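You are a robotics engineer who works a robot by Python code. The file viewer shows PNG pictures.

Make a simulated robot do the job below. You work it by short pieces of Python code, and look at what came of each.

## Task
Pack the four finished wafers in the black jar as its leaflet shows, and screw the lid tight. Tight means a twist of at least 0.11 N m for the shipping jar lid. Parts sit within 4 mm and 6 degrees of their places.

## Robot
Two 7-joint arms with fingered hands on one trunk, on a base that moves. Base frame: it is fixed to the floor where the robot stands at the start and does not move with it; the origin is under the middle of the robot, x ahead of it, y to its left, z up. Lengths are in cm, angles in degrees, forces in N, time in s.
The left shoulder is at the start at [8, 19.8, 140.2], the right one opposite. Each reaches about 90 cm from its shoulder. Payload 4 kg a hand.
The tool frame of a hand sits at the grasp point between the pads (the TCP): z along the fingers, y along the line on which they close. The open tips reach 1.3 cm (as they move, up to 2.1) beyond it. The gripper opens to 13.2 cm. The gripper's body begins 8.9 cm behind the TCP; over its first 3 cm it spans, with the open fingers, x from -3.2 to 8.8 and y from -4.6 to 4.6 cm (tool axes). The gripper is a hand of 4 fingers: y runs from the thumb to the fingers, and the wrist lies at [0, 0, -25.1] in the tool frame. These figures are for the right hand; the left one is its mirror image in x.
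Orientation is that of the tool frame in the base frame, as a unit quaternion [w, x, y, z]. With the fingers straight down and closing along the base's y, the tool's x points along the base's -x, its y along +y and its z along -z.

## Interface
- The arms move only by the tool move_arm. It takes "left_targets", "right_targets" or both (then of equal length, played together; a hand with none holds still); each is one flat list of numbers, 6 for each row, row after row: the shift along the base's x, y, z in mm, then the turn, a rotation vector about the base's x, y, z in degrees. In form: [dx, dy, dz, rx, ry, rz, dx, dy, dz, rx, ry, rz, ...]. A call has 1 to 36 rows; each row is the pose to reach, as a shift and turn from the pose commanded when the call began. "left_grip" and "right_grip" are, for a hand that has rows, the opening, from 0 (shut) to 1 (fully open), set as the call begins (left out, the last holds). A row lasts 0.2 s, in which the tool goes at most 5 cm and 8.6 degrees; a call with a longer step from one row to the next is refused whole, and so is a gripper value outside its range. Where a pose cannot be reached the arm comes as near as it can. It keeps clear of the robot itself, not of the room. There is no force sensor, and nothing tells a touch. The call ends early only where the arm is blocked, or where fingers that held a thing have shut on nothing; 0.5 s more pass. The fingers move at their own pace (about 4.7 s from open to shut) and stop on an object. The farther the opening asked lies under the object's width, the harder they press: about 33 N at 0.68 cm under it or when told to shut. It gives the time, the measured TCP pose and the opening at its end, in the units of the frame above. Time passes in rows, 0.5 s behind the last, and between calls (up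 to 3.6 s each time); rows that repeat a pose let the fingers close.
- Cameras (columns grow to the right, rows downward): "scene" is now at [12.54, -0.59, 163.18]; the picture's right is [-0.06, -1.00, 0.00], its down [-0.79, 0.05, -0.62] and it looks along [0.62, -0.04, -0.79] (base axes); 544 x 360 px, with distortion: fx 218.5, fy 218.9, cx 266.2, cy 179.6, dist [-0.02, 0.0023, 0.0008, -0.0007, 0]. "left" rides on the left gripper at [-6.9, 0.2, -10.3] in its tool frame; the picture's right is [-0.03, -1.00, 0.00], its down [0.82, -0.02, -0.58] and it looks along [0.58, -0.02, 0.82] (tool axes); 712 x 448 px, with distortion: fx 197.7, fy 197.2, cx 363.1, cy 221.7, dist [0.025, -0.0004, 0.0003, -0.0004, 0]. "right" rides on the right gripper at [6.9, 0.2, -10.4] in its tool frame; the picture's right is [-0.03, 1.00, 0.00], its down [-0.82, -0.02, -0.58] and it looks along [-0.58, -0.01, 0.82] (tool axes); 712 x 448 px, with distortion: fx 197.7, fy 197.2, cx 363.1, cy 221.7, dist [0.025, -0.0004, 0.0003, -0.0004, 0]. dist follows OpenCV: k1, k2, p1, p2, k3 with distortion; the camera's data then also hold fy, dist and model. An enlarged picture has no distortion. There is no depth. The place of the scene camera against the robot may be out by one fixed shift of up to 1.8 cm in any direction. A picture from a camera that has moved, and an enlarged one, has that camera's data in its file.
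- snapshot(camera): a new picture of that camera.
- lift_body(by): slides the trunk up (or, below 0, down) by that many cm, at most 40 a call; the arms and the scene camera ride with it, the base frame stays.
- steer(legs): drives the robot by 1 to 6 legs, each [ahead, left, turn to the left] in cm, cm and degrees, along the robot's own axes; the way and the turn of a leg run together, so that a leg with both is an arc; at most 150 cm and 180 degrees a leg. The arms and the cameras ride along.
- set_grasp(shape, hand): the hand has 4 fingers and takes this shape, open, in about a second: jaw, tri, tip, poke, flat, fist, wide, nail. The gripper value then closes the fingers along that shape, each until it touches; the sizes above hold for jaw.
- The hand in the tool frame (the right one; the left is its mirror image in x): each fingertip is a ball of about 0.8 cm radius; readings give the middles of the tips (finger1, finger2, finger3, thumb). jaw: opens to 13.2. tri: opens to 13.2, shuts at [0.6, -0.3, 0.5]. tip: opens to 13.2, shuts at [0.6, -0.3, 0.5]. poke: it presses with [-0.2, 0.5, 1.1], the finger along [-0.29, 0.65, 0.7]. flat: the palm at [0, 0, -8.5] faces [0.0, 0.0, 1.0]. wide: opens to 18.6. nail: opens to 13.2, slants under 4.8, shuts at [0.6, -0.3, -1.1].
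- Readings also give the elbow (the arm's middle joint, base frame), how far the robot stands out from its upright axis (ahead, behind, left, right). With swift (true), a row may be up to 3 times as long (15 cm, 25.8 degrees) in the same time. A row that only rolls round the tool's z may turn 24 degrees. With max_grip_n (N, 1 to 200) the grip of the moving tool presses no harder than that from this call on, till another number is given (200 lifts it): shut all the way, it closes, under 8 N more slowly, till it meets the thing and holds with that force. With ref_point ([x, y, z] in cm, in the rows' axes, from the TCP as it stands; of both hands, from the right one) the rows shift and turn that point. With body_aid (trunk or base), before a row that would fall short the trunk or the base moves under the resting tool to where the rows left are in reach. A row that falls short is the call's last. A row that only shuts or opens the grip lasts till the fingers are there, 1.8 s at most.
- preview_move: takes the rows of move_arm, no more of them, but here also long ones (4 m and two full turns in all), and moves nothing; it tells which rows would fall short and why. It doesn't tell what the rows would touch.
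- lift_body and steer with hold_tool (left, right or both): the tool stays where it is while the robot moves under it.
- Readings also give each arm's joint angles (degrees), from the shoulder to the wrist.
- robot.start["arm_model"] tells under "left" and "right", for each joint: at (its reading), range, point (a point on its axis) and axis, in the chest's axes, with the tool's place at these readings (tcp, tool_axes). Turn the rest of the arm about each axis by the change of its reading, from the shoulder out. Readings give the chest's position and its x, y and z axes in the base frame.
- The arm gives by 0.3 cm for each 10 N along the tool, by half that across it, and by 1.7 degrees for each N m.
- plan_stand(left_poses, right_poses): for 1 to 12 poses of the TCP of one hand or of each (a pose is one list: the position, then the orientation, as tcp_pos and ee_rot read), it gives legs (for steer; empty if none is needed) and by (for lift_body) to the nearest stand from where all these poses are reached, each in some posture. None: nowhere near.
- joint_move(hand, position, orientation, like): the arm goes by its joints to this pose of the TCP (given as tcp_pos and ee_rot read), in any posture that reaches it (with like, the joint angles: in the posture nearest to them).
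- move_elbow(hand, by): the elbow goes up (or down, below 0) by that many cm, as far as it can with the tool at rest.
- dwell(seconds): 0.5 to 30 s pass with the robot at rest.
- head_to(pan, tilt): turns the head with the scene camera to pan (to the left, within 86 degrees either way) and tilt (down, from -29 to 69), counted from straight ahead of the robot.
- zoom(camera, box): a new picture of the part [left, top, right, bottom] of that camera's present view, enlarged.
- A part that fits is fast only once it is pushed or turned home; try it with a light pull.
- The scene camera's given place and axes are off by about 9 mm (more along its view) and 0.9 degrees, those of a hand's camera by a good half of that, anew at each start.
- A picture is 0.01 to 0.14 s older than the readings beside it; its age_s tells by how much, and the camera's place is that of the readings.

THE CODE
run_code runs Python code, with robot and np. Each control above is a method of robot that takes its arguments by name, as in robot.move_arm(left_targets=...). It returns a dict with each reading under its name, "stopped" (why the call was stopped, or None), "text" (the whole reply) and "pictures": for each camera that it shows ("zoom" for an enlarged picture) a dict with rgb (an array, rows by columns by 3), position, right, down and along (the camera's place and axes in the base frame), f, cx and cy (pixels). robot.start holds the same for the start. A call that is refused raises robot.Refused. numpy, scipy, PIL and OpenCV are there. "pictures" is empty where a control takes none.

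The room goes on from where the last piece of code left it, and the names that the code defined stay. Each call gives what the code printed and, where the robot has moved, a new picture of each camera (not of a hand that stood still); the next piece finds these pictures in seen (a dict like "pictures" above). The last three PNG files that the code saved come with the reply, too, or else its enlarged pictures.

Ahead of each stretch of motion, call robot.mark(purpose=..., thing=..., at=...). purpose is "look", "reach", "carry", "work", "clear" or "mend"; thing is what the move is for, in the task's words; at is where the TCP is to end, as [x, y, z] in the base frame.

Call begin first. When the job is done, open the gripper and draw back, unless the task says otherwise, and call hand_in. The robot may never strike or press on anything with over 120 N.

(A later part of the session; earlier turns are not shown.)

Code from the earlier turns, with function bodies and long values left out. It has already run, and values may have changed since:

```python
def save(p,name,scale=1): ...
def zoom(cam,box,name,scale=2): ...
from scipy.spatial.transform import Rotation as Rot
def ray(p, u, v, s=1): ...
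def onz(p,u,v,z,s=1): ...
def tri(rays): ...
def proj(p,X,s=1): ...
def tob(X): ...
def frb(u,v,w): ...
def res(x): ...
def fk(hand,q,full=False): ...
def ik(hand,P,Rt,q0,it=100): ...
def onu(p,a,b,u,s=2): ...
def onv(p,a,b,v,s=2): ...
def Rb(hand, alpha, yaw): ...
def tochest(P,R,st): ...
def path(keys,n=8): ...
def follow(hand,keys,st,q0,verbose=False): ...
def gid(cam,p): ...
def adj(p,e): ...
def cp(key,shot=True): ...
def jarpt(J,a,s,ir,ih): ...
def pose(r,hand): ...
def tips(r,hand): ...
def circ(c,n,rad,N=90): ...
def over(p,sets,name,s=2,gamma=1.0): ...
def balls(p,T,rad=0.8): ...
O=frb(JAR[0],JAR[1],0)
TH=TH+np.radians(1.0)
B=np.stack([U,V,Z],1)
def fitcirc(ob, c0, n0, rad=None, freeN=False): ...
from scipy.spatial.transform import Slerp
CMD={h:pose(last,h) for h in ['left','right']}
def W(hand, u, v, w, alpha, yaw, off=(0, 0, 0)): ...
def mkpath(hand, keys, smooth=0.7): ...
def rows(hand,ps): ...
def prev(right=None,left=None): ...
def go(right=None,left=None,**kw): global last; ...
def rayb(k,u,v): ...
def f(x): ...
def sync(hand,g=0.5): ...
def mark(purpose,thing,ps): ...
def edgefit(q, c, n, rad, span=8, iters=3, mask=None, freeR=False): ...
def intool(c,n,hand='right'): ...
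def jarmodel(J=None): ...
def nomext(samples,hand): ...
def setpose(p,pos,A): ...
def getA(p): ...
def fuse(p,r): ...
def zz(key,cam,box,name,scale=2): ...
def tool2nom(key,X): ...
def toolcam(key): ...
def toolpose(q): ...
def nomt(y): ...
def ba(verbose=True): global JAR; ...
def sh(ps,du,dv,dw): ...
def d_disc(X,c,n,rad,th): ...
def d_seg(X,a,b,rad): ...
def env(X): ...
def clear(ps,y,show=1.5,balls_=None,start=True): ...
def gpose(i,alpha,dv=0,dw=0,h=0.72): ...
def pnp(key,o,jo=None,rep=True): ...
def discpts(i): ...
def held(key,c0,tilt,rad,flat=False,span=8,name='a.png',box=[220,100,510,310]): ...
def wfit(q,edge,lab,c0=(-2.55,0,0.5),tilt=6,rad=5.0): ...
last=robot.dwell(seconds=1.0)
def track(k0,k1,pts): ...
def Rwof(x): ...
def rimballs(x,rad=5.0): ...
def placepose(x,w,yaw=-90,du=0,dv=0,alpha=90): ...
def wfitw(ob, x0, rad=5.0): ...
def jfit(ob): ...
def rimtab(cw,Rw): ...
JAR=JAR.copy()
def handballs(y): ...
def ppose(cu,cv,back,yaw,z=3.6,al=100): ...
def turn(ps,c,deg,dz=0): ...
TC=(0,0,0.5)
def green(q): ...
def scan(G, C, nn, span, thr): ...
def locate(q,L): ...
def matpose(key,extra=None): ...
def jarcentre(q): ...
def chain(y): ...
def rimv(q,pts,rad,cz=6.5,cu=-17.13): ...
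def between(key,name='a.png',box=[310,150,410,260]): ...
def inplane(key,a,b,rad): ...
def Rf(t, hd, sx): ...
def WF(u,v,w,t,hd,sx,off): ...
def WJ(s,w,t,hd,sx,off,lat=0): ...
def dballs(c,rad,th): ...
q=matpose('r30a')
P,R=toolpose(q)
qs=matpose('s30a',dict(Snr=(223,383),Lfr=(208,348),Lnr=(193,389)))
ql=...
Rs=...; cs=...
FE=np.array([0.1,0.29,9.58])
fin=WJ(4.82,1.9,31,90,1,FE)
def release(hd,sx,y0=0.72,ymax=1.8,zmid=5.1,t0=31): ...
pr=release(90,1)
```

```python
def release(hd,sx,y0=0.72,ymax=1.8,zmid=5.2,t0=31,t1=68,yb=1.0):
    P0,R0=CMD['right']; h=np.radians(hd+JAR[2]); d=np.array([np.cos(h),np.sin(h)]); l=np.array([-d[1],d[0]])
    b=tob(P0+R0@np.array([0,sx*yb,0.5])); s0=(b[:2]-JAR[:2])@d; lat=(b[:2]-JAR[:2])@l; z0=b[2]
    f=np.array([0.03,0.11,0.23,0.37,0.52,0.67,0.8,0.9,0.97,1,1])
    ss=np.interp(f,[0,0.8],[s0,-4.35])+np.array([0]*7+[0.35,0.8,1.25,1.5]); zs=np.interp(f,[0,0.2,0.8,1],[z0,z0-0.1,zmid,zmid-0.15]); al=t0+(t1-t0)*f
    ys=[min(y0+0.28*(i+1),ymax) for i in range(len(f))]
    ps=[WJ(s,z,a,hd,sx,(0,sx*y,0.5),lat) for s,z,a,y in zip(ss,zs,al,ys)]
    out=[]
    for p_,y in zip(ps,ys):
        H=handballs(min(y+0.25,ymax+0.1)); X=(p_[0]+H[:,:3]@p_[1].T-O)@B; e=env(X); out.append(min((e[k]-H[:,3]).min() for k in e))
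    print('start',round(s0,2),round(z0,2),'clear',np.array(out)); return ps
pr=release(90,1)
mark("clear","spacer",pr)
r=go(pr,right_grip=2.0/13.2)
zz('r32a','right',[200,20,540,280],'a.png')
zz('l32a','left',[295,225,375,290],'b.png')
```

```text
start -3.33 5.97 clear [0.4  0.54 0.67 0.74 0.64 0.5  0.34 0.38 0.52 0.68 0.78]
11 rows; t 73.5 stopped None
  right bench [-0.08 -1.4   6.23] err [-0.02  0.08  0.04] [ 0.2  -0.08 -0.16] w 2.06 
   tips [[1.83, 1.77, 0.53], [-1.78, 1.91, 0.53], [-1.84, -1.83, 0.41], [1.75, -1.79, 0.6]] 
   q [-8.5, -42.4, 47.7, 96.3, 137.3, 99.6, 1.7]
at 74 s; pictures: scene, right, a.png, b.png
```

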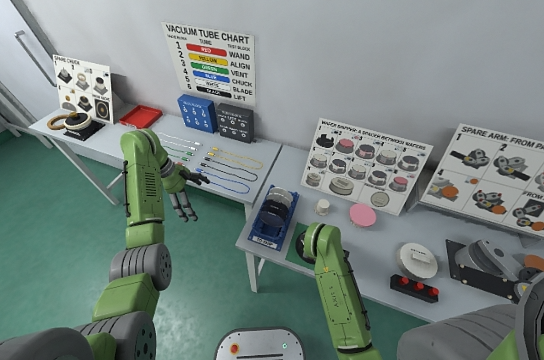

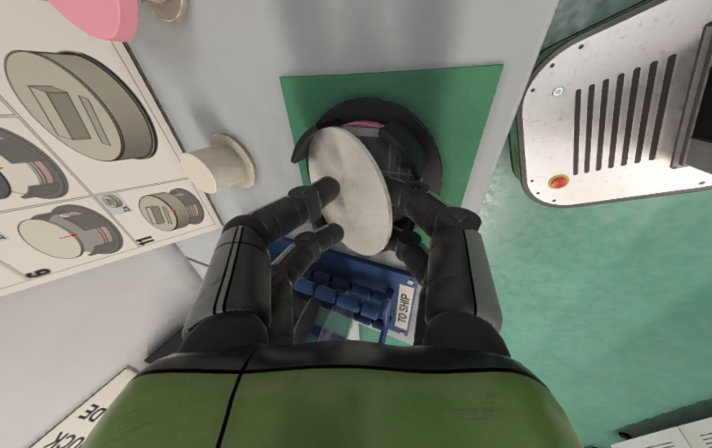

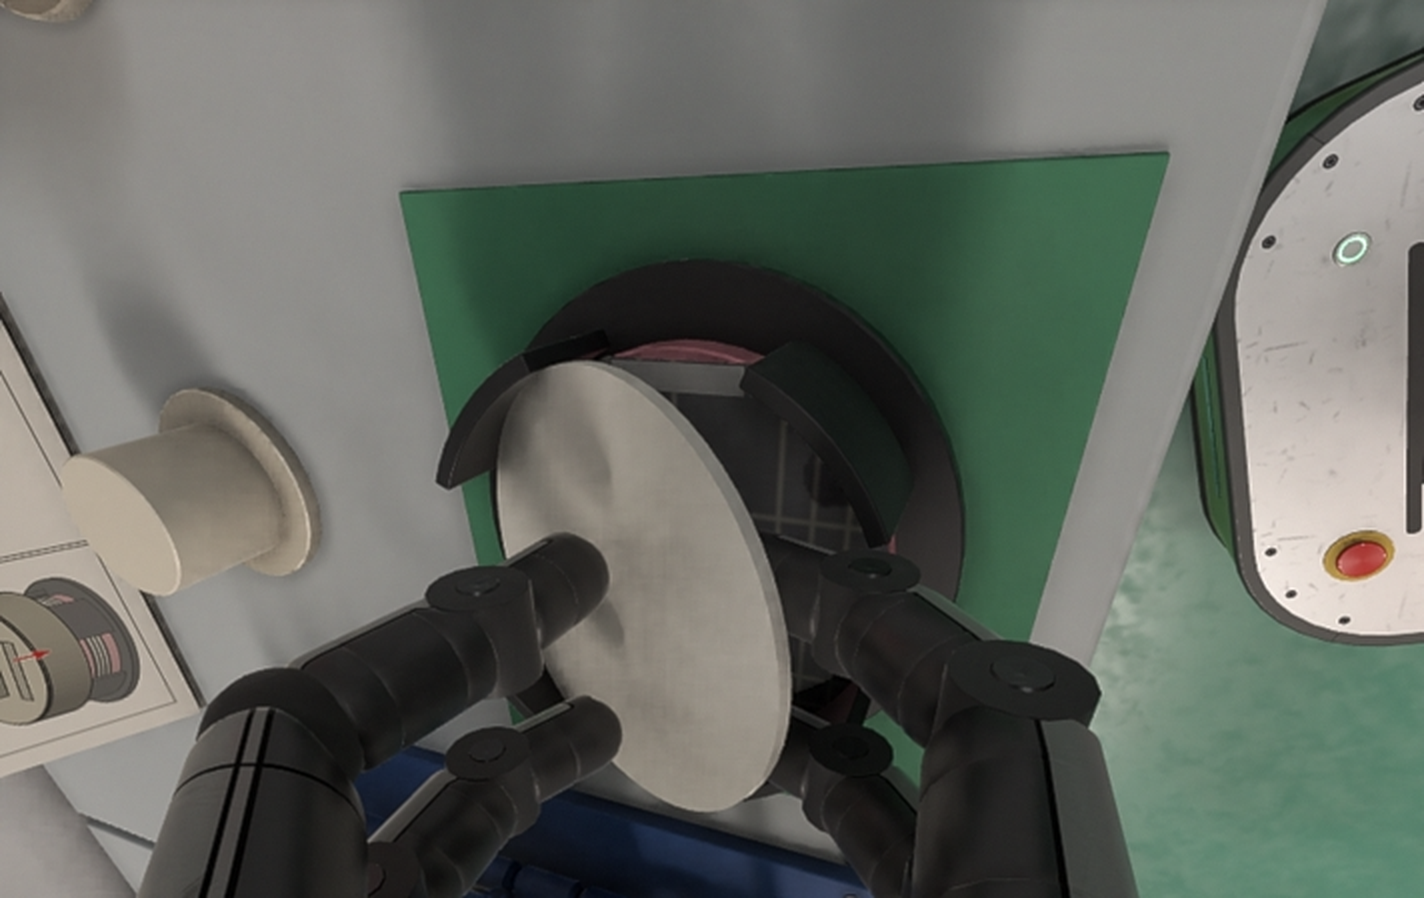

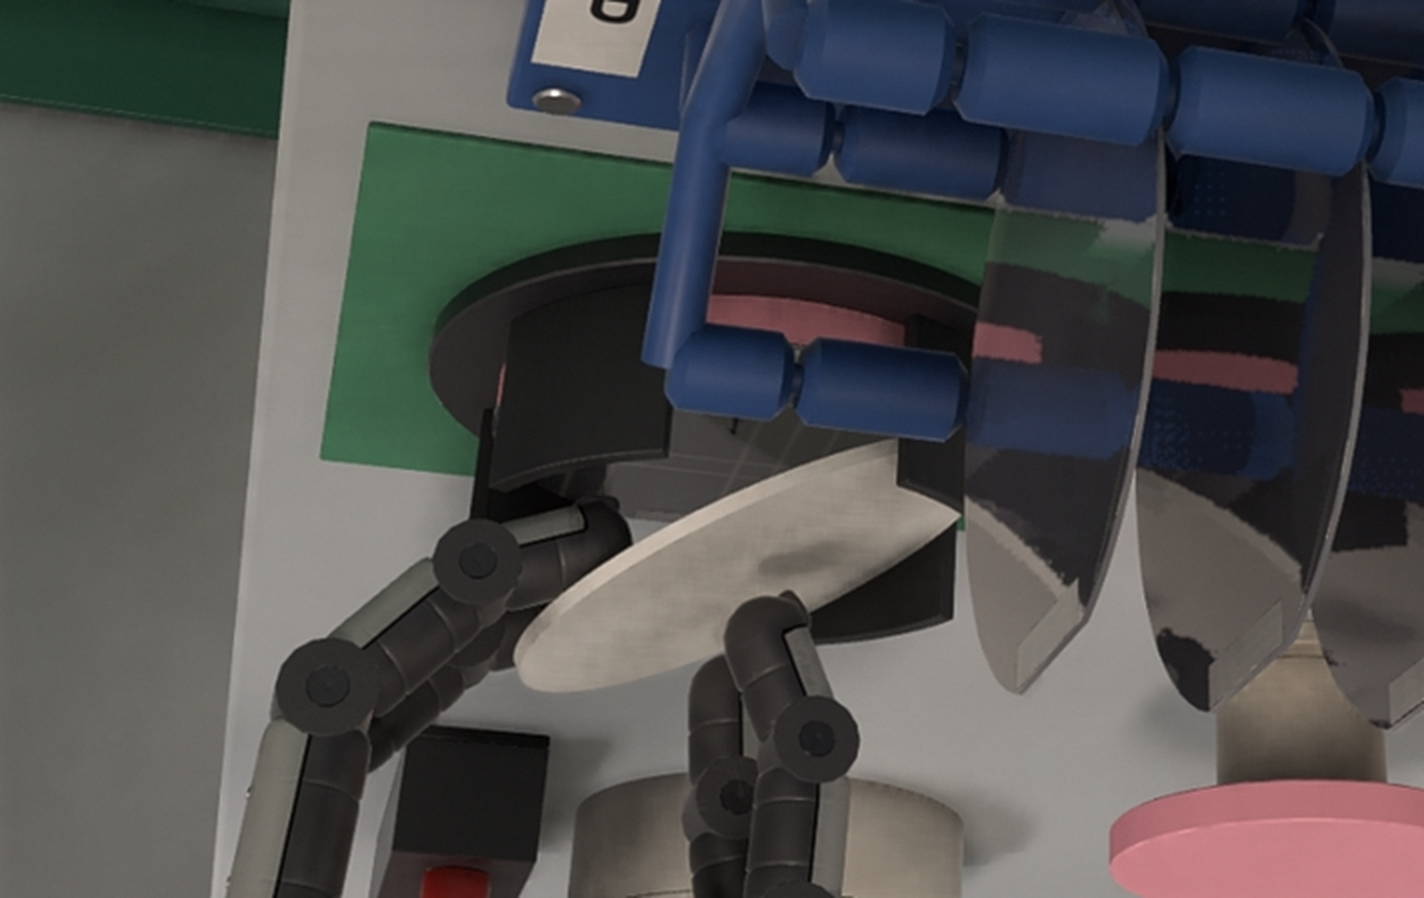

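```python
P0,R0=CMD['right']; b=tob(P0+R0@np.array([0,1.8,0.5])); print(b)
pr=[WJ(s,5.1,a,90,1,(0,y,0.5),0.1) for s,a,y in zip([-3.1,-3.5,-4.0,-4.5,-5.0,-5.5,-5.9],[70,73,75,76,76,76,76],[2.0,2.1,2.1,2.1,2.1,2.1,2.1])]
clear(pr,2.2)
r=go(pr,right_grip=2.6/13.2)
zz('r33a','right',[200,20,540,280],'a.png')
zz('l33a','left',[295,225,375,290],'b.png')
```

```text
[-0.07 -2.96  5.05]
clearance {'post': (0.22, 5)}
7 rows; t 75.4 stopped None
  right bench [-0.13 -4.14  6.08] err [-0.05 -0.05 -0.01] [ 0.44 -0.28 -0.42] w 2.61 
   tips [[1.83, 2.11, 0.5], [-1.88, 2.11, 0.48], [-1.79, -2.09, 0.49], [1.85, -2.14, 0.56]] 
   q [-7.8, -43.3, 51.4, 94.7, 136.5, 110.3, -4.1]
at 75 s; pictures: scene, right, a.png, b.png
```

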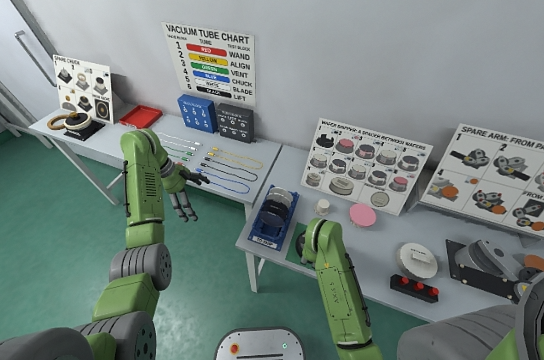

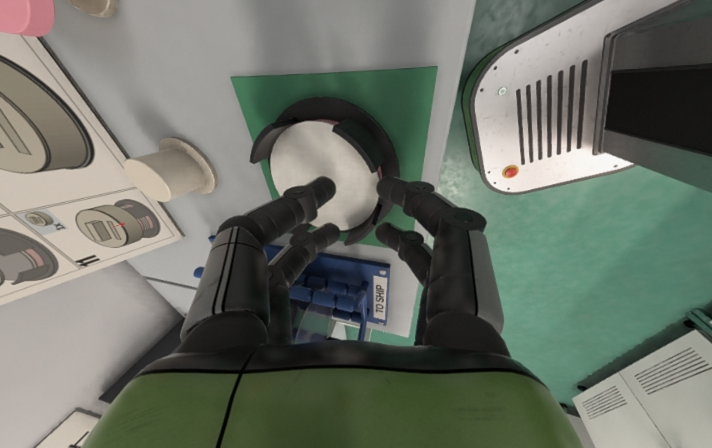

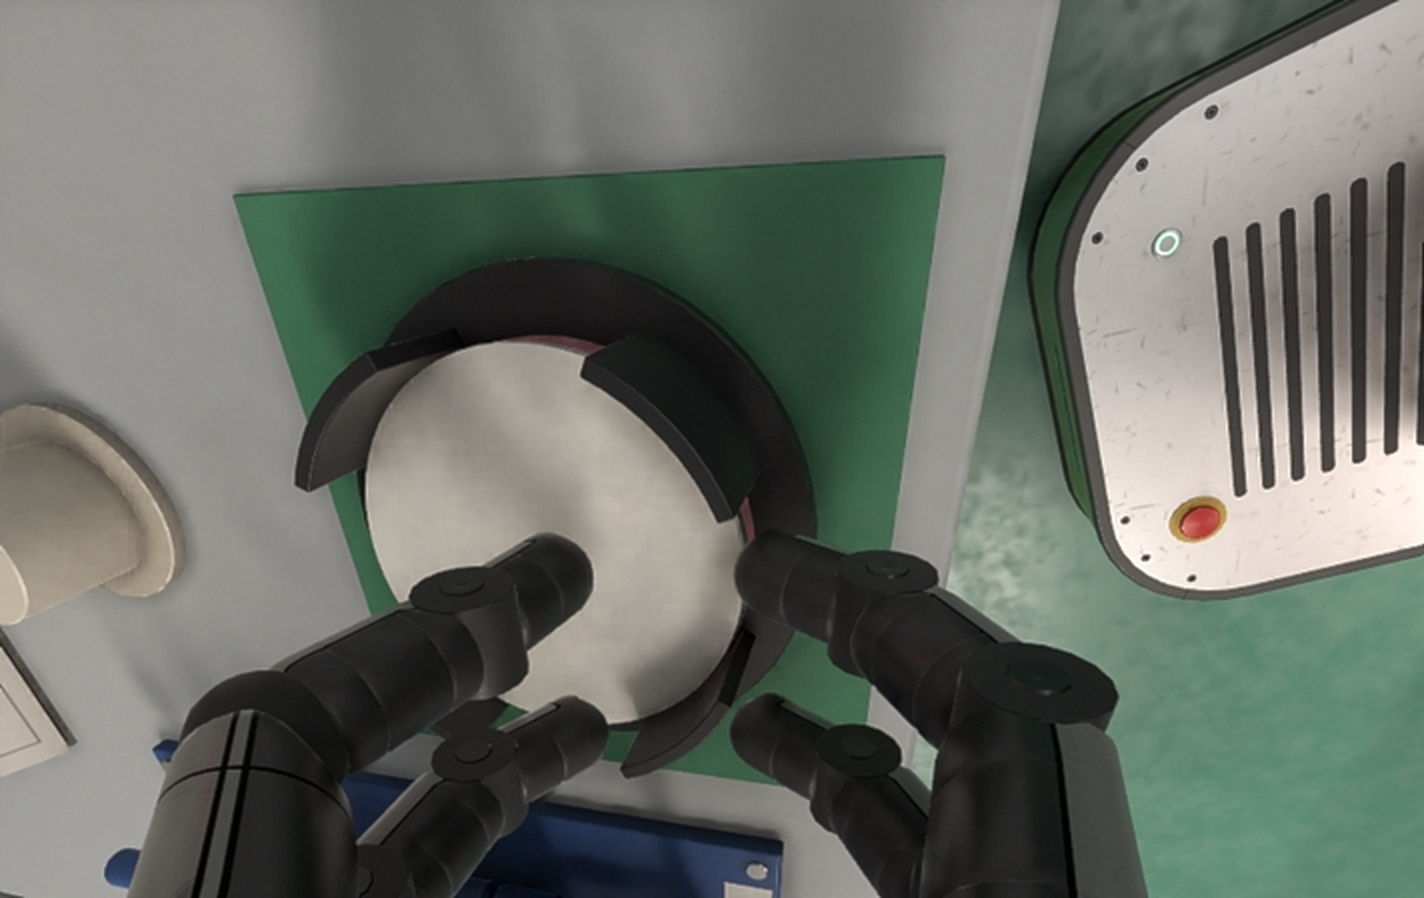

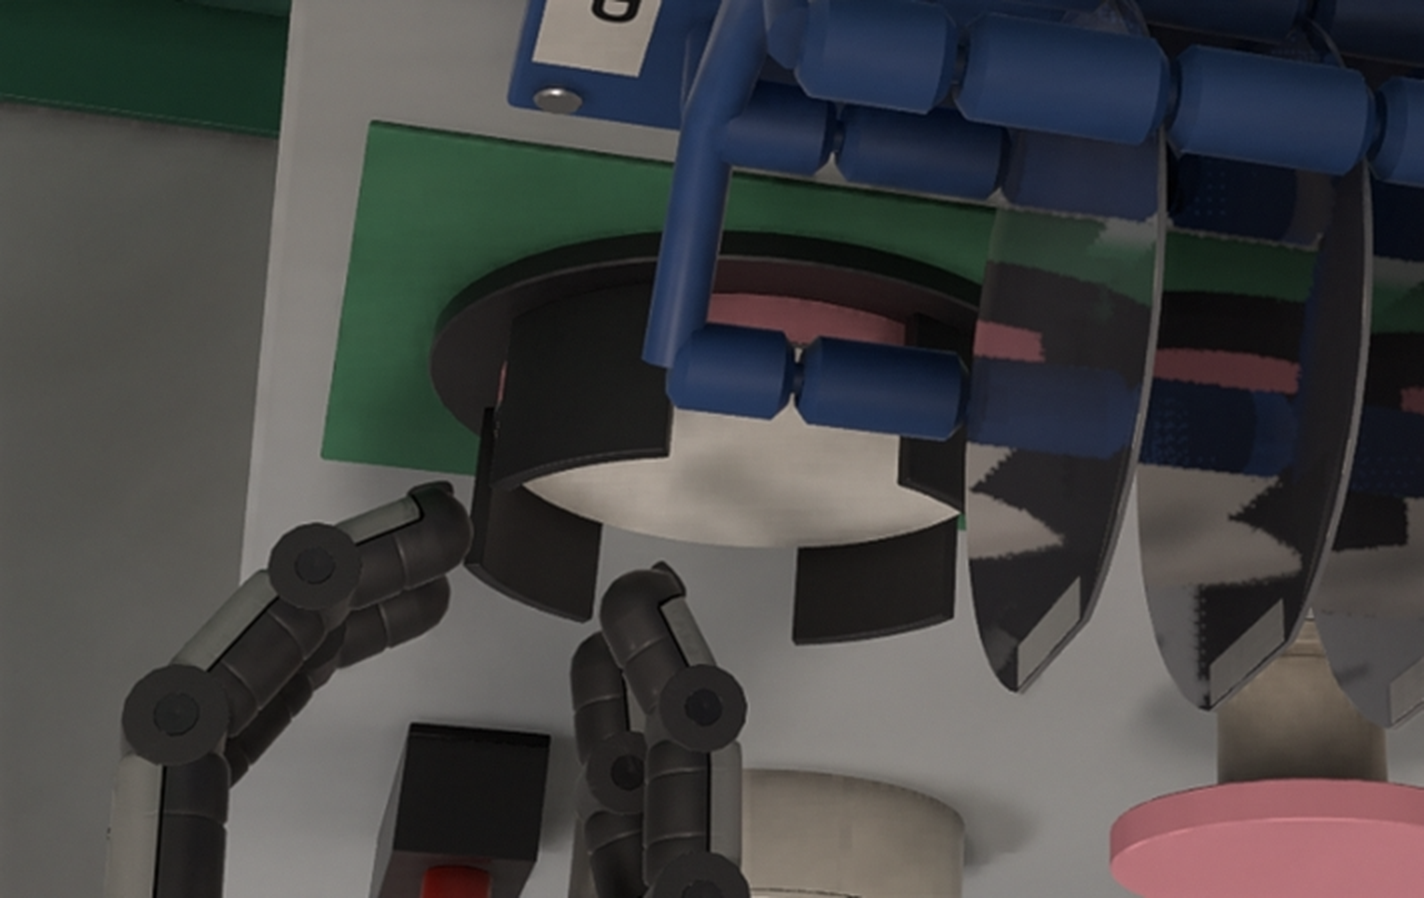

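```python
q=matpose('r33a',dict(Snr=(758,870))); P,R=toolpose(q); print(tob(P),tob(CMD['right'][0])); x=jarcentre(q)
jx=jfit([(q,[(45,-1,1,1,369,350),(45,-1,0,1,376,370),(45,1,1,1,294,487),(45,1,0,1,309,491),(-45,1,1,1,586,355),(-45,1,0,1,582,376),(-45,-1,1,1,737,516),(-45,-1,0,1,719,521),(-135,-1,0,1,621,768),(-135,-1,1,1,626,778)])])
ql=pnp('l33a',dict(Mnl=(370,121),Mnr=(320,458),Lnr=(532,62),Lfr=(639,76),Snr=(557,101)))
cs,Rs=wfitw([(q,[(365,495),(390,400),(450,353),(520,342),(575,354),(720,665),(640,720),(540,713),(380,570)],None),(ql,[(560,504),(680,539),(770,547),(900,534)],None)],[0,0,2.1,0,0,0])
JAR[:2]=(x+jx[:2])/2; JAR[2]=(JAR[2]+jx[2])/2; print(JAR)
def resync(P,R,g=0.7):
    P0,R0=CMD['right']; CMD['right']=(P0+g*(P-P0),Rot.from_rotvec(g*Rot.from_matrix(R@R0.T).as_rotvec()).as_matrix()@R0)
resync(P,R)
pr=mkpath('right',[(WF(-2,-3.5,11,82,90,1,TC),2.2),(WF(-8,-0.5,14.5,88,90,1,TC),3),(WF(-17.09,1.62,14.2,90,90,1,TC),3),(WF(-17.09,1.62,12.0,90,90,1,TC),1.0)])
clear(pr,1.5,2)
mark("reach","wafer",[WF(-17.09,1.66,10.6,90,90,1,TC)])
r=go(pr,right_grip=0.7/13.2)
between('r34a')
zz('r34b','right',[200,0,480,250],'b.png')
```

```text
mat [8, 17, 30, 17] [ 0.06 -0.14 -0.03  0.    0.06  0.05]
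[-0.12 -4.14  6.12] [-0.08 -4.09  6.09]
jar centre [0.07 0.08 6.38] 47 0.37
jar [ 0.13 -0.01 -0.55] 1.4
pnp [-0.06  0.08  0.02 -0.02 -0.01 -0.02] max res 1.1
disc [0.07 0.14 2.07 0.23 0.09 0.  ] rms 1.2
[ 0.1   0.03 -0.55 20.66  5.19  5.51  3.29  0.78]
clearance {'disc2': (0.76, 14), 'disc3': (0.62, 14), 'post': (0.54, 1)}
14 rows; t 78.4 stopped None
  right bench [-17.09   1.69  12.36] err [-0.    0.07 -0.14] [-0.1   0.06 -0.33] w 0.77 
   tips [[1.74, 1.16, 0.52], [-1.87, 1.13, 0.55], [-1.8, -1.09, 0.49], [1.76, -1.08, 0.46]] 
   q [-18.1, -3.4, 55.8, 55.9, 127.2, 138.6, -10.8]
at 78 s; pictures: scene, right, a.png, b.png
```

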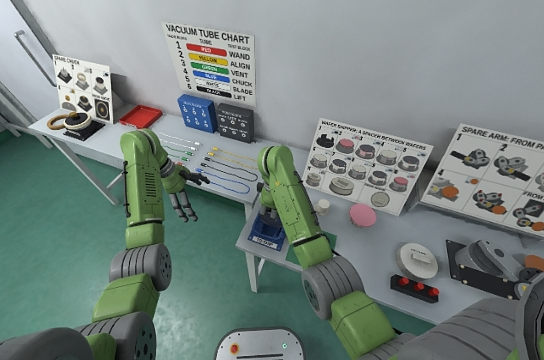

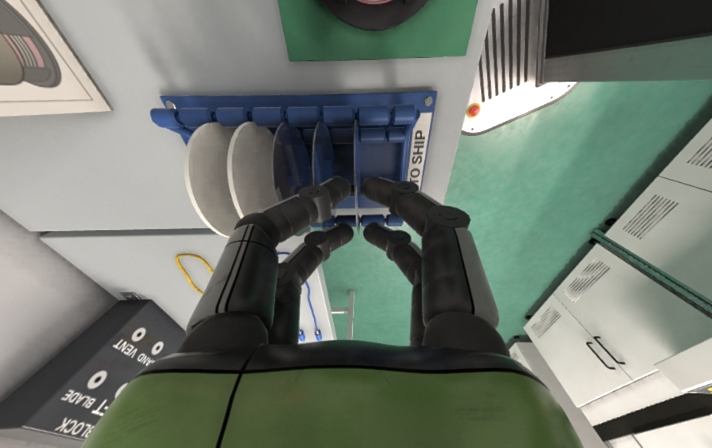

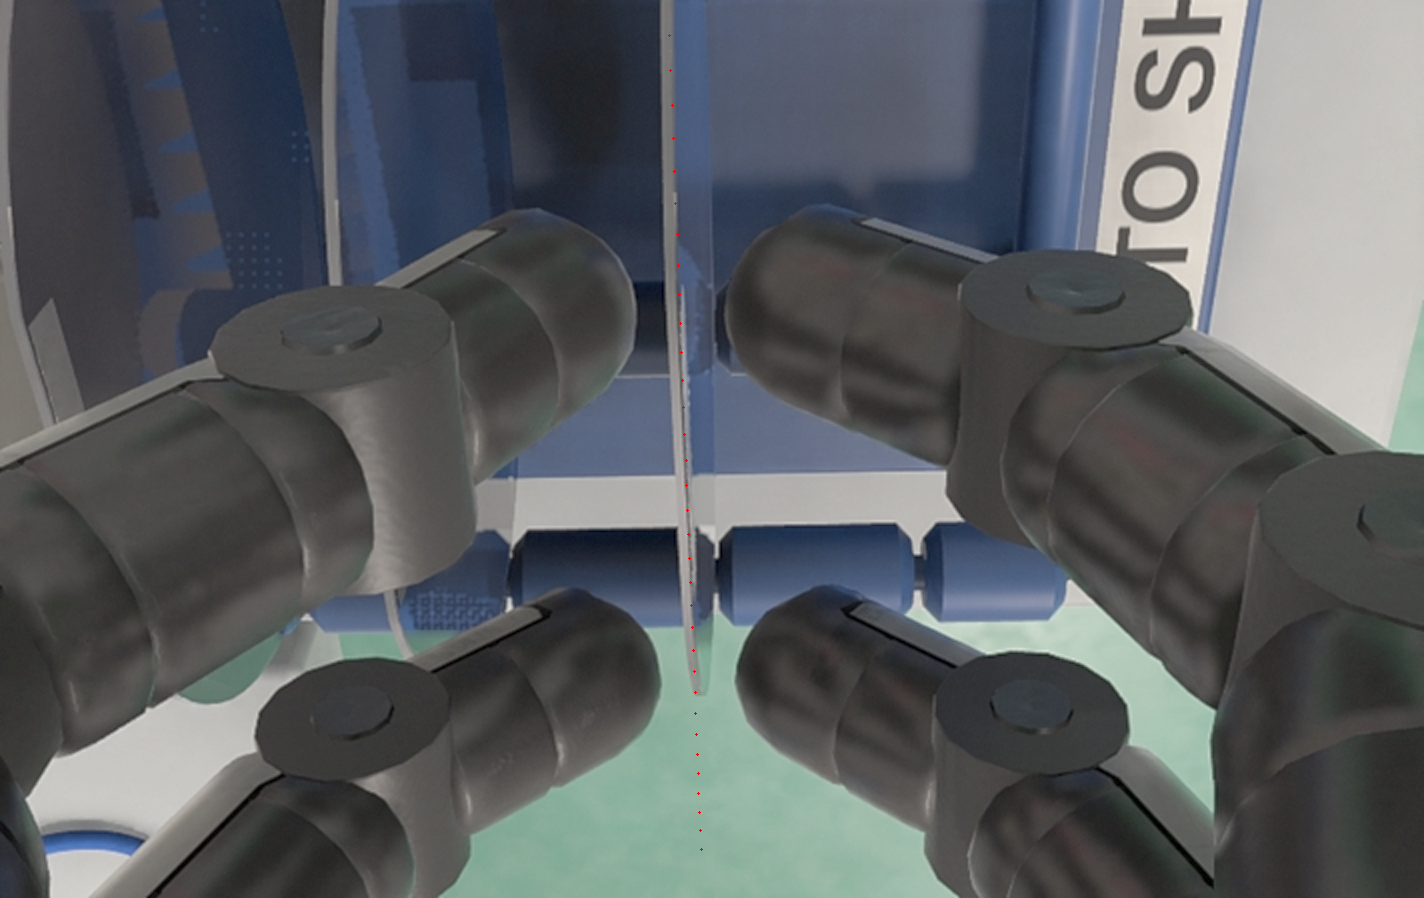

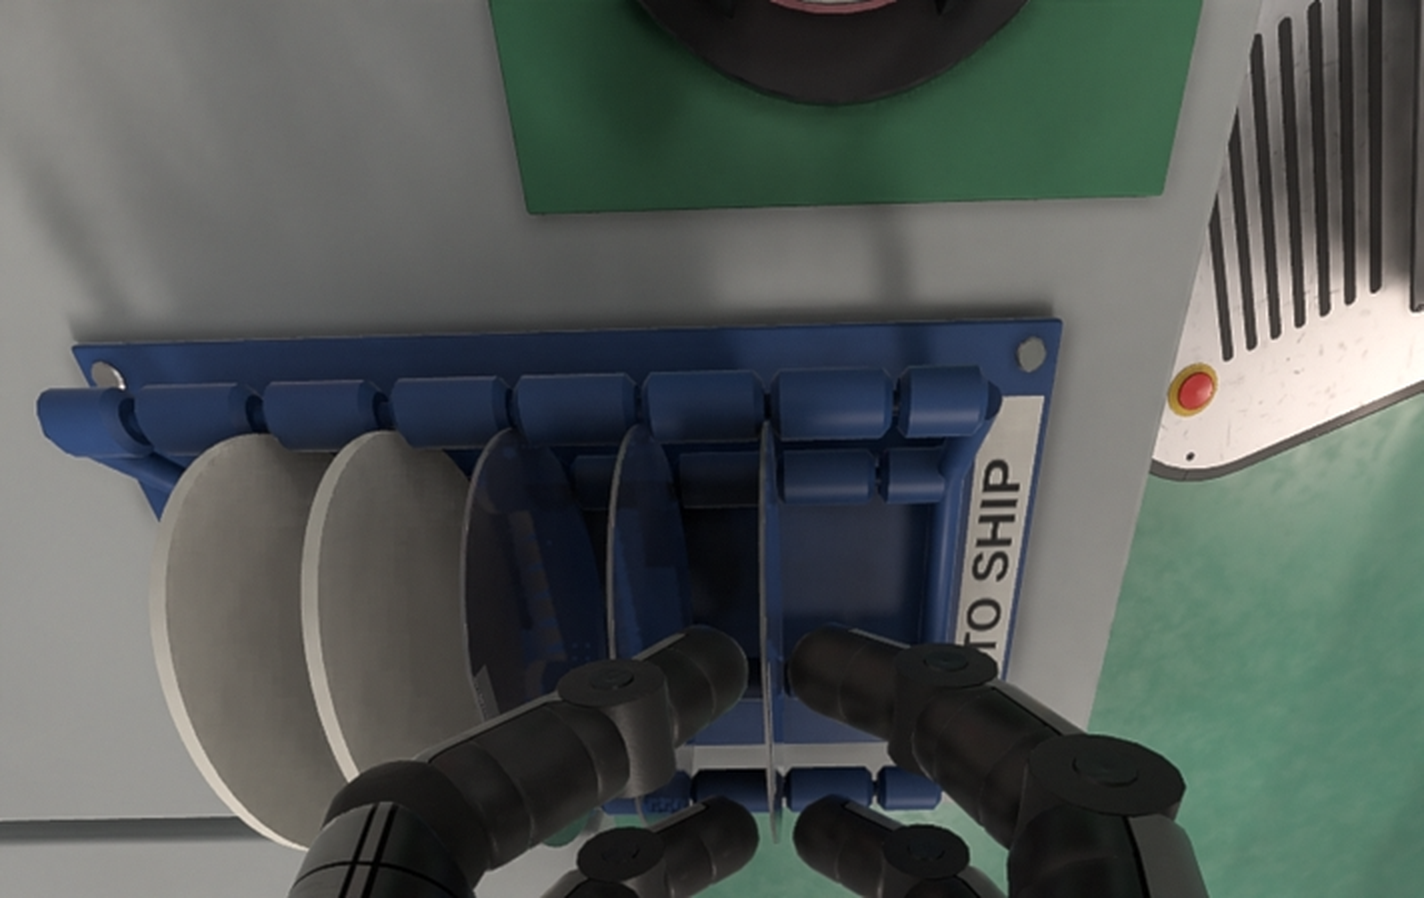

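```python
q=matpose('r34b',dict(Snr=(1030,354),Lnr=(1044,395))); P,R=toolpose(q); print(tob(P),tob(CMD['right'][0]),B.T@Rot.from_matrix(R@CMD['right'][1].T).as_rotvec(degrees=True))
resync(P,R,0.85); v0=tob(CMD['right'][0])[1]
pr=mkpath('right',[(WF(-17.09,v0-0.06,10.72,90,90,1,TC),0.5)],smooth=0.4)
r=go(pr)
r=go([WF(-17.09,v0+0.02,10.72,90,90,1,TC)]*3,right_grip=0,max_grip_n=10)
between('r35a',box=[300,100,440,270])
robot.mark(purpose="carry",thing="wafer",at=[round(float(x),1) for x in frb(JAR[0]+3.6,JAR[1],6.8)])
pr=mkpath('right',[(sh(CMD['right'],0,0,2.2),0.8)],smooth=0.5)
r=go(pr)
between('r36a','b.png',box=[300,100,440,270])
```

```text
mat [30, 6, 6] [ 0.08 -0.06 -0.05  0.04  0.03  0.01]
[-17.03   1.62  12.43] [-17.09   1.62  12.5 ] [-0.11  0.03 -0.26]
5 rows; t 79.7 stopped None
  right bench [-17.2    1.59  11.24] err [-0.11  0.03  0.02] [-0.03  0.16  0.24] w 0.77 
   tips [[1.74, 1.16, 0.52], [-1.87, 1.13, 0.55], [-1.8, -1.09, 0.49], [1.76, -1.08, 0.46]] 
   q [-18.1, -2.9, 53.4, 56.4, 129.0, 136.1, -9.5]
3 rows; t 81.0 stopped None
  right bench [-17.17   1.62  11.26] err [-0.08 -0.02  0.04] [-0.1   0.06  0.24] w 0.0 
   tips [[1.83, 0.64, 0.55], [-1.8, 0.67, 0.36], [-1.77, -0.63, 0.41], [1.85, -0.67, 0.4]] 
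   q [-18.1, -2.9, 53.5, 56.4, 128.9, 136.2, -9.5]
5 rows; t 82.2 stopped None
  right bench [-17.26   1.77  13.45] err [-0.17  0.13  0.03] [-0.03  0.16  0.24] w 0.0 
   tips [[1.83, 0.64, 0.55], [-1.8, 0.67, 0.36], [-1.77, -0.63, 0.41], [1.85, -0.67, 0.4]] 
   q [-18.0, -3.3, 57.5, 55.2, 125.7, 140.5, -12.8]
at 82 s; pictures: scene, right, a.png, b.png
```

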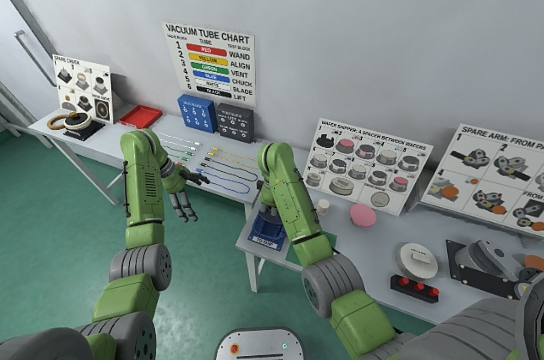

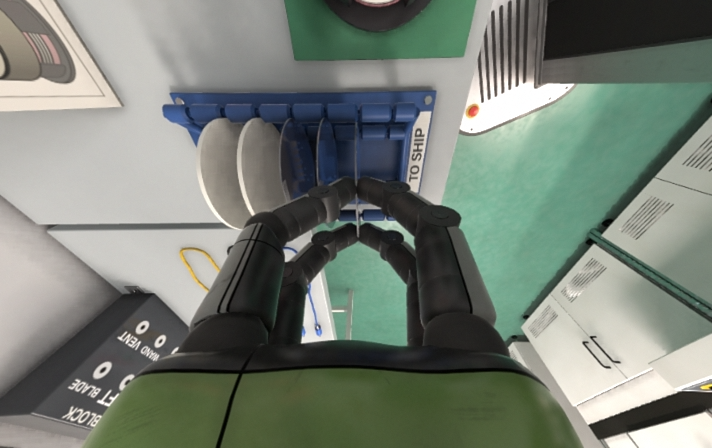

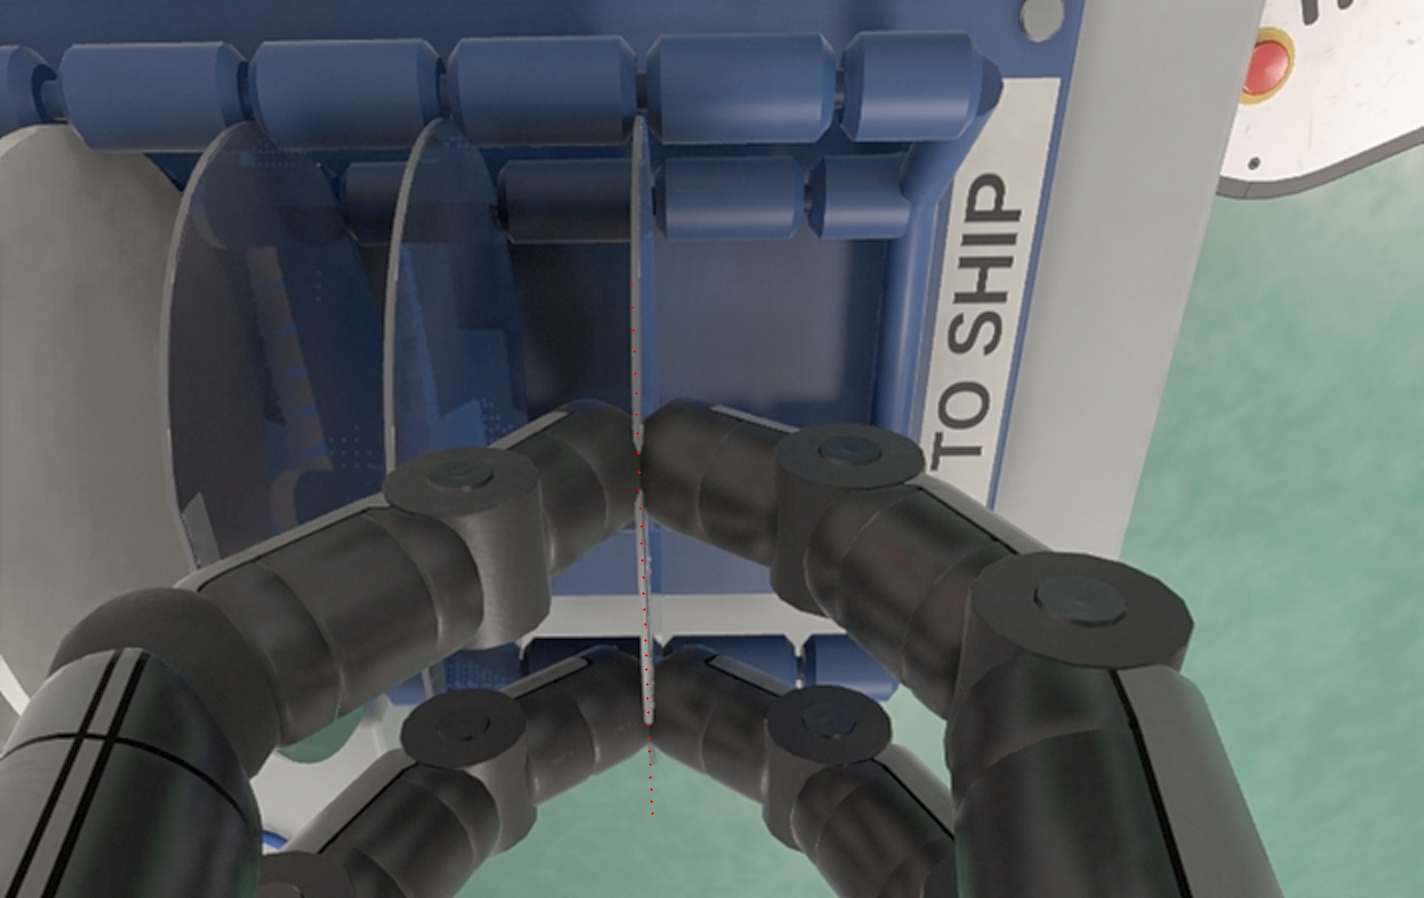

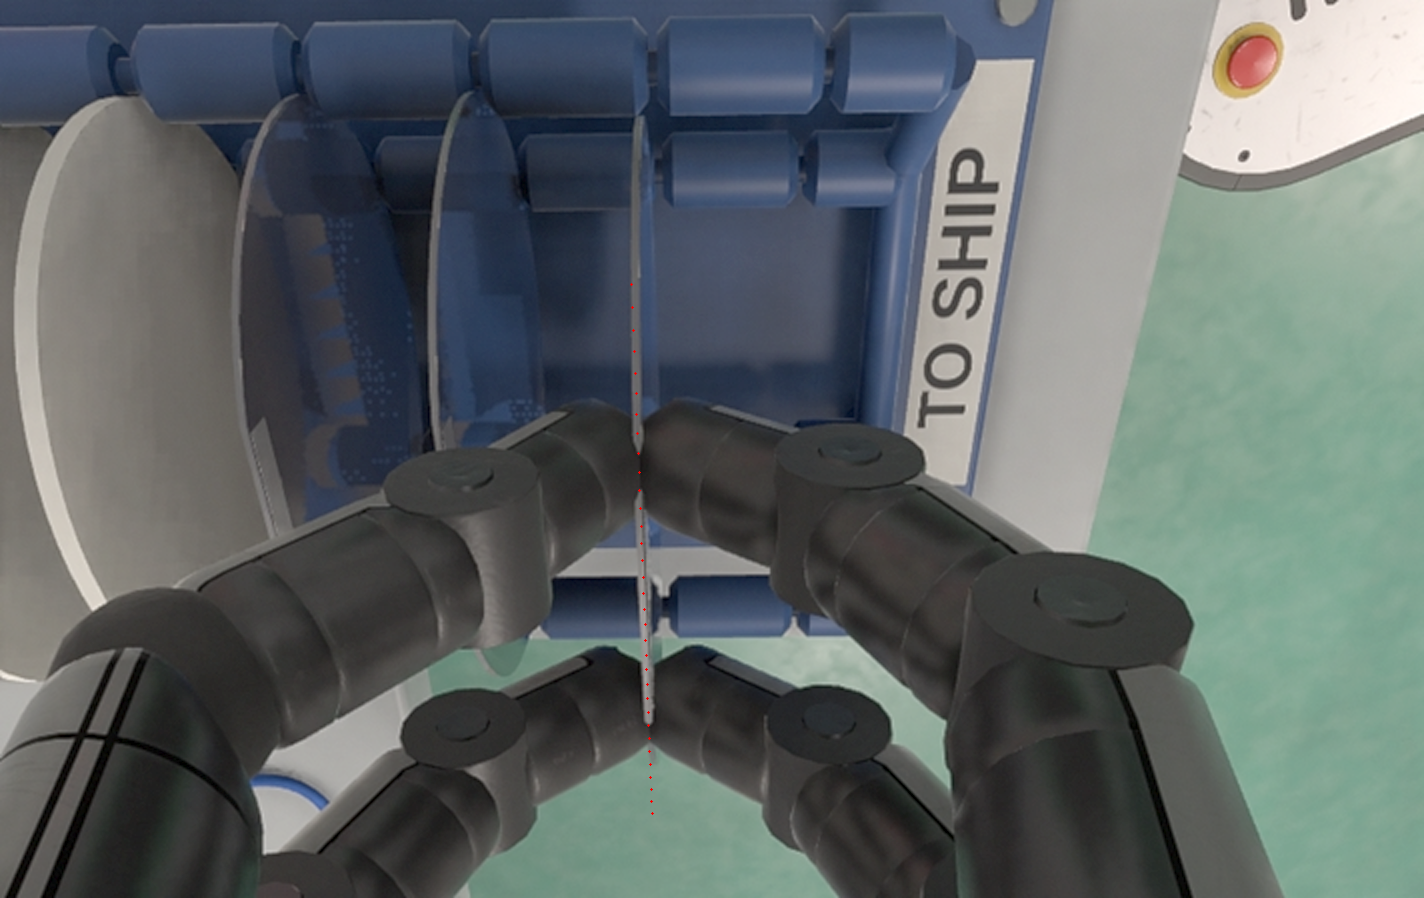

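```python
DC=inplane('r36a',(641,116),(655,764),5.0); INRACK=[3,4,5,6]
FE=DC+[0,-0.03,5.0]
def wpath(v,t,w):
    return mkpath('right',[(WF(-17.1,v-0.2,17.2,90,90,1,TC),1.6),(WF(-8,v-3,17.6,84,250,-1,TC),2.8),(WF(2.5,-0.5,13,t+4,184,-1,TC),2.8),(WJ(4.7,w,t,180,-1,FE),1.5)])
pr=wpath(1.64,30,4.3)
clear(pr,0.7,3); clear(pr,0,3,balls_=dballs(DC,5,.1)); pv=prev(pr+[WJ(4.9,2.1,30,180,-1,FE),WJ(-5.9,5.1,76,180,-1,(0,-2.1,.5))])
if 'every row is in reach' in pv['text']:
    r=go(pr)
    zz('r37a','right',[150,40,460,290],'a.png')
    zz('l37a','left',[295,225,385,305],'b.png')
    zz('s37a','scene',[275,210,345,280],'c.png')
```

```text
centre in tool x,z [-0.03  4.67] tangent points [ 4.92 -0.01  5.42 -3.75  0.04  1.34]
clearance {'disc3': (1.81, 1), 'post': (2.71, 22)}
clearance {'disc3': (2.72, 1), 'rail': (0.48, 1), 'post': (0.61, 22)}
24 rows: right hand would fall short: row 18, 19, 20, 21, 22, 23, 24 (row 18: joint 5, 6 at its end (1 is at the shoulder); short by 0.5 cm and 3.0 degrees; another posture of the arm reaches the last pose; with body_aid the robot looks for a place from which the rows are in reach)
right fingertips at the last pose, as now bent (base frame): [[72.1, -1.9, 90.8], [75.4, -3.3, 90.9], [74.9, -4.4, 90.6], [71.6, -2.9, 90.6]]
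at 82 s; pictures: scene
```

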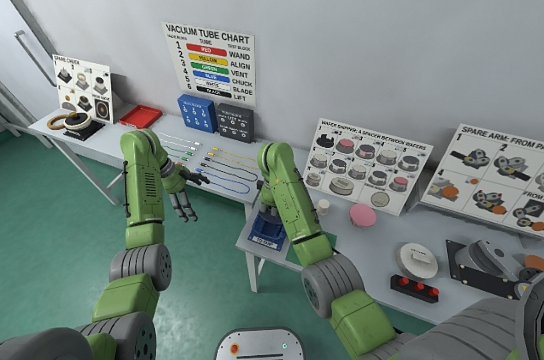

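```python
cpos=np.array(last['chest position']); cax=np.array(last['chest axes']); sb=tob(cpos); hd0=np.degrees(np.arctan2(cax[0][1],cax[0][0])-TH); print(sb,hd0,last['right_joint angles'])
def follow2(ps,st,q0,hand='right',n=4,lim=None):
    q=np.array(q0,float); worst=0; qs=[]; seq=[ps[0]]
    for a,b in zip(ps[:-1],ps[1:]):
        sl=Slerp([0,1],Rot.from_matrix([a[1],b[1]]))
        for t in np.linspace(0,1,n+1)[1:]: seq.append((a[0]*(1-t)+b[0]*t,sl(t).as_matrix()))
    es=[]
    for P_,R_ in seq:
        Pc,Rc=tochest(tob(P_),B.T@R_,st); q,e=ik(hand,Pc,Rc,q,30); es.append(e); qs.append(q)
    return np.array(es)[::n],np.array(qs)[::n]
tasks=[WF(-17.1,1.6,12,90,90,1,TC),WF(-17.1,1.6,17.3,90,90,1,TC),WF(-8,-1,17.6,84,250,-1,TC),WF(2.5,-0.5,13,34,184,-1,TC),WJ(4.9,2.1,28,180,-1,FE),WJ(-5.9,5.1,76,180,-1,(0,-2.1,.5)),WF(-17.1,12.85,17.3,90,90,1,TC),WF(-17.1,12.85,10.7,90,90,1,TC),WF(-0.5,-1.5,12.5,38,90,1,TC),WJ(4.9,2.2,28,90,1,FE)]
for st in [(sb[0],sb[1],hd0,140.2)]+[(u,v,h,140.2) for u in (5,10,15,20) for v,h in ((-48,24),(-48,40),(-44,24))]:
    es,qs=follow2(tasks,st,last['right_joint angles']); print(np.round(st),es.round(1),qs[4].round(0),qs[7].round(0))
```

```text
[ -2.22 -46.75  55.63] 23.7291818957541 [-18.0, -3.3, 57.5, 55.2, 125.7, 140.5, -12.8]
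[ -2. -47.  24. 140.] [0.  0.  0.  4.  6.2 0.  0.  0.  0.  0. ] [ 43. -11.  34.  71. 156. 161.   7.] [-10.  28.  22.  55. 132. 132. -14.]
[  5. -48.  24. 140.] [0.  0.  0.  3.5 7.  0.  0.  0.  0.  0. ] [ 35.  11.  -8.  95. 164. 162.  17.] [-15.  55. -11.  54. 139. 120.  -2.]
[  5. -48.  40. 140.] [0.  0.  0.  4.1 6.5 0.  0.  0.  0.  0. ] [ 58. -20.  44.  69. 159. 158.  10.] [  3.  29.  15.  61. 130. 135. -13.]
[  5. -44.  24. 140.] [0.  0.  0.  3.5 8.3 0.  0.  0.  0.  0. ] [ 36. -10.   4. 115. 164. 160.  26.] [-18.  39.   6.  58. 133. 129.  -5.]
[ 10. -48.  24. 140.] [ 0.   0.   0.   6.9 10.9  0.   0.   0.  27.  12.6] [ 21.   7.  -4. 109. 155. 160.  35.] [-19.  73. -12.  19. 151.  95.  14.]
[ 10. -48.  40. 140.] [0.  0.  0.  4.2 9.4 0.  0.  0.  0.  0. ] [ 53. -21.  24. 105. 163. 161.  24.] [ -1.  35.  21.  44. 137. 124.  -2.]
[ 10. -44.  24. 140.] [ 0.   0.   0.   6.9 10.9  0.   0.   0.   0.   0. ] [ 22.   2.  -7. 118. 153. 162.  34.] [-21.  57. -13.  52. 140. 119.   5.]
[ 15. -48.  24. 140.] [ 0.   0.   0.   7.7 12.   0.   1.2  2.3  0.   0. ] [  9.   1.  13. 100. 160. 144.  58.] [-23.  71. -10.  20. 151.  92.  19.]
[ 15. -48.  40. 140.] [ 0.   0.   0.   6.9 10.9  0.   0.   0.   0.   0. ] [ 37.   3.  -7. 118. 154. 162.  35.] [ -5.  59. -13.  49. 141. 117.   6.]
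[ 15. -44.  24. 140.] [ 0.   0.   0.   8.7 13.2  0.   0.   0.9  0.   0. ] [  6. -18.  41.  90. 159. 142.  60.] [-24.  70. -10.  22. 150.  98.  19.]
[ 20. -48.  24. 140.] [ 0.   0.   0.   9.  12.8  0.   3.7  5.2  0.   0. ] [ -3.  -2.  31.  80. 163. 127.  76.] [-25.  69.  -9.  27. 150.  94.  21.]
[ 20. -48.  40. 140.] [ 0.   0.   0.   8.7 13.2  0.   0.   1.1 27.7 31.6] [ 21. -17.  41.  89. 159. 140.  61.] [ -8.  76. -14.  16. 153.  91.  21.]
[ 20. -44.  24. 140.] [ 0.   0.   0.   7.9 11.9  0.   2.   3.7  0.   0. ] [-15.  -7.   6. 117. 163. 107. 104.] [-28.  71. -10.  24. 148.  96.  24.]
at 82 s; pictures: none, as the robot has not moved
```

```python
for st in [(sb[0],sb[1],hd0,z) for z in (143,136,132,128,124,120)]+[(u,v,24,z) for u,v in ((-8,-47),(-14,-47),(-2,-53),(-8,-53),(-14,-53)) for z in (140,132)]:
    es,qs=follow2(tasks,st,last['right_joint angles']); print(np.round(st),es.round(1),qs[4].round(0),qs[7].round(0))
```

```text
[ -2. -47.  24. 143.] [0.  0.  0.  4.  6.5 0.  0.  0.  0.  0. ] [ 45. -12.  40.  58. 159. 156.   5.] [-10.  38.  -4.  68. 134. 129. -13.]
[ -2. -47.  24. 136.] [0.  0.  0.9 1.3 3.4 0.7 2.6 0.  0.  0. ] [ 45. -13.  32.  80. 164. 161.  13.] [-10.  50. -22.  85. 117. 151. -29.]
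[ -2. -47.  24. 132.] [0.  0.  3.2 1.3 3.4 0.  0.  0.  0.  0. ] [ 45. -24.  56.  68. 162. 163.  12.] [-10.  22.  52.  34. 127. 139. -19.]
[ -2. -47.  24. 128.] [0.  0.8 5.5 1.2 3.  0.  0.  0.  0.  0. ] [ 45. -32.  74.  59. 163. 163.  13.] [-10.  22.  64.  22. 127. 139. -20.]
[ -2. -47.  24. 124.] [ 3.5  6.5 10.   4.2  3.6  0.   0.   0.   0.   0. ] [ 45. -40.  95.  44. 162. 163.  12.] [-10.  26.  69.  17. 123. 144. -23.]
[ -2. -47.  24. 120.] [ 5.8  8.6 12.1  7.5 10.1  2.4  0.   0.   0.   0. ] [ 45. -51.  95.  40. 161. 163.  12.] [-10.  30.  67.  19. 112. 158. -35.]
[ -8 -47  24 140] [0.  0.  0.  0.  0.5 0.  0.  0.  0.  0. ] [ 55.   9.  -7.  90. 164. 163.   1.] [ -4.  20.  26.  62. 127. 138. -25.]
[ -8 -47  24 132] [0.  0.9 4.2 0.7 0.5 0.  0.  0.  0.  0. ] [ 55. -26.  67.  50. 164. 164.   1.] [ -4.  11.  71.  24. 130. 134. -22.]
[-14 -47  24 140] [0. 0. 0. 0. 0. 0. 0. 0. 0. 0.] [ 63.  -9.  51.  36. 164. 156.  -8.] [  2.   2.  62.  36. 136. 126. -22.]
[-14 -47  24 132] [0.  2.5 4.9 3.4 0.  0.  0.  0.  0.  0. ] [ 63. -20.  86.  13. 162. 158.  -9.] [  2.   2.  79.  25. 130. 135. -29.]
[ -2 -53  24 140] [0.  0.  0.  4.3 7.1 0.  0.  0.  0.  0. ] [ 40.   0.  36.  56. 159. 157.  11.] [ -7.  55. -10.  53. 139. 121. -11.]
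[ -2 -53  24 132] [0.  0.  1.3 4.3 6.5 0.  0.  0.  0.  0. ] [ 38.  -7.  48.  63. 155. 162.  17.] [ -7.  42.  28.  34. 132. 131. -17.]
[ -8 -53  24 140] [0.  0.  0.  1.3 3.7 0.  0.  0.  0.  0. ] [ 50.   9.  18.  61. 160. 162.   1.] [ -1.  43.  -2.  62. 133. 130. -22.]
[ -8 -53  24 132] [0.  0.  3.4 0.  2.1 0.  0.  0.  0.  0. ] [ 50.  -7.  53.  48. 164. 162.   7.] [ -1.  30.  46.  30. 131. 133. -24.]
[-14 -53  24 140] [0.  0.  0.  0.  0.4 0.  0.  0.  0.  0. ] [ 58.  28. -15.  73. 164. 161.  -3.] [  4.  34.   9.  64. 129. 135. -31.]
[-14 -53  24 132] [0.  0.  3.8 0.  0.5 0.  0.  0.  0.  0. ] [ 58.  -3.  59.  31. 162. 163.  -4.] [  4.  21.  61.  21. 133. 130. -28.]
at 82 s; pictures: none, as the robot has not moved
```

```python
tasks2=tasks[:4]+[WJ(4.9,2.9,24,180,-1,FE)]+tasks[5:]+[W('right',15,17.4,8,90,-90,TC),W('right',15,17.4,5,90,-90,TC),W('right',37,9,12,90,-90,TC),W('right',37,9,5,90,-90,TC)]
for st in [(u,v,23.7,140.2) for u in (-13,-15,-17,-19) for v in (-47,-44)]:
    es,qs=follow2(tasks2,st,last['right_joint angles']); print(np.round(st),es.round(1),qs[4].round(0),qs[9].round(0),qs[-1].round(0))
```

```text
[-13. -47.  24. 140.] [0. 0. 0. 0. 0. 0. 0. 0. 0. 0. 0. 0. 0. 0.] [ 62.  -5.  41.  42. 162. 162. -12.] [  5. -54.  13. 115. 121.  25.  54.] [ 64.  39.  -5.  63. 139. 120. -82.]
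[-13. -44.  24. 140.] [0. 0. 0. 0. 0. 0. 0. 0. 0. 0. 0. 0. 0. 0.] [ 65. -16.  63.  24. 163. 156. -14.] [-10. -53.   3. 122. 103.  38.  71.] [ 67.  36.  -8.  73. 136. 126. -87.]
[-15. -47.  24. 140.] [0.  0.  0.  0.  0.  0.  0.  0.  0.  0.1 0.  0.  0.  0. ] [ 64.  -4.  49.  29. 162. 159. -14.] [ 21. -42. -12. 129. 164.  16.   9.] [ 66.  46. -12.  61. 141. 117. -81.]
[-15. -44.  24. 140.] [0. 0. 0. 0. 0. 0. 0. 0. 0. 0. 0. 0. 0. 0.] [ 67. -11.  64.  16. 161. 156. -18.] [ 22. -58.  10. 118. 164.   9.  12.] [ 68.  39.  -9.  68. 138. 122. -87.]
[-17. -47.  24. 140.] [0.  0.  0.  0.  0.  0.  0.  0.  1.  1.2 0.  0.  0.  0. ] [ 66.   0.  53.  16. 162. 155. -16.] [ 24. -35. -25. 135. 163.  15.  10.] [ 67.  49. -11.  54. 143. 112. -80.]
[-17. -44.  24. 140.] [0.  0.  0.  0.  0.  0.  0.  0.  1.1 1.2 0.  0.  0.  0. ] [ 69.  -7.  63.  11. 159. 156. -21.] [ 25. -40. -26. 136. 161.  10.  13.] [ 70.  43.  -9.  63. 140. 119. -86.]
[-19. -47.  24. 140.] [0.  0.  0.  0.  0.  0.  0.  0.  2.4 2.2 0.  0.  0.  0. ] [ 68.   5.  50.  12. 160. 156. -19.] [ 28. -66.  34. 102. 158.   8.  16.] [ 69.  58. -19.  49. 146. 106. -79.]
[-19. -44.  24. 140.] [0.  0.  0.  0.  0.  0.  0.  0.  2.3 2.3 0.  0.  0.  0. ] [ 71.  -1.  60.   7. 156. 157. -24.] [ 28. -65.  24. 109. 159.   7.  16.] [ 71.  54. -25.  63. 143. 114. -85.]
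at 82 s; pictures: none, as the robot has not moved
```

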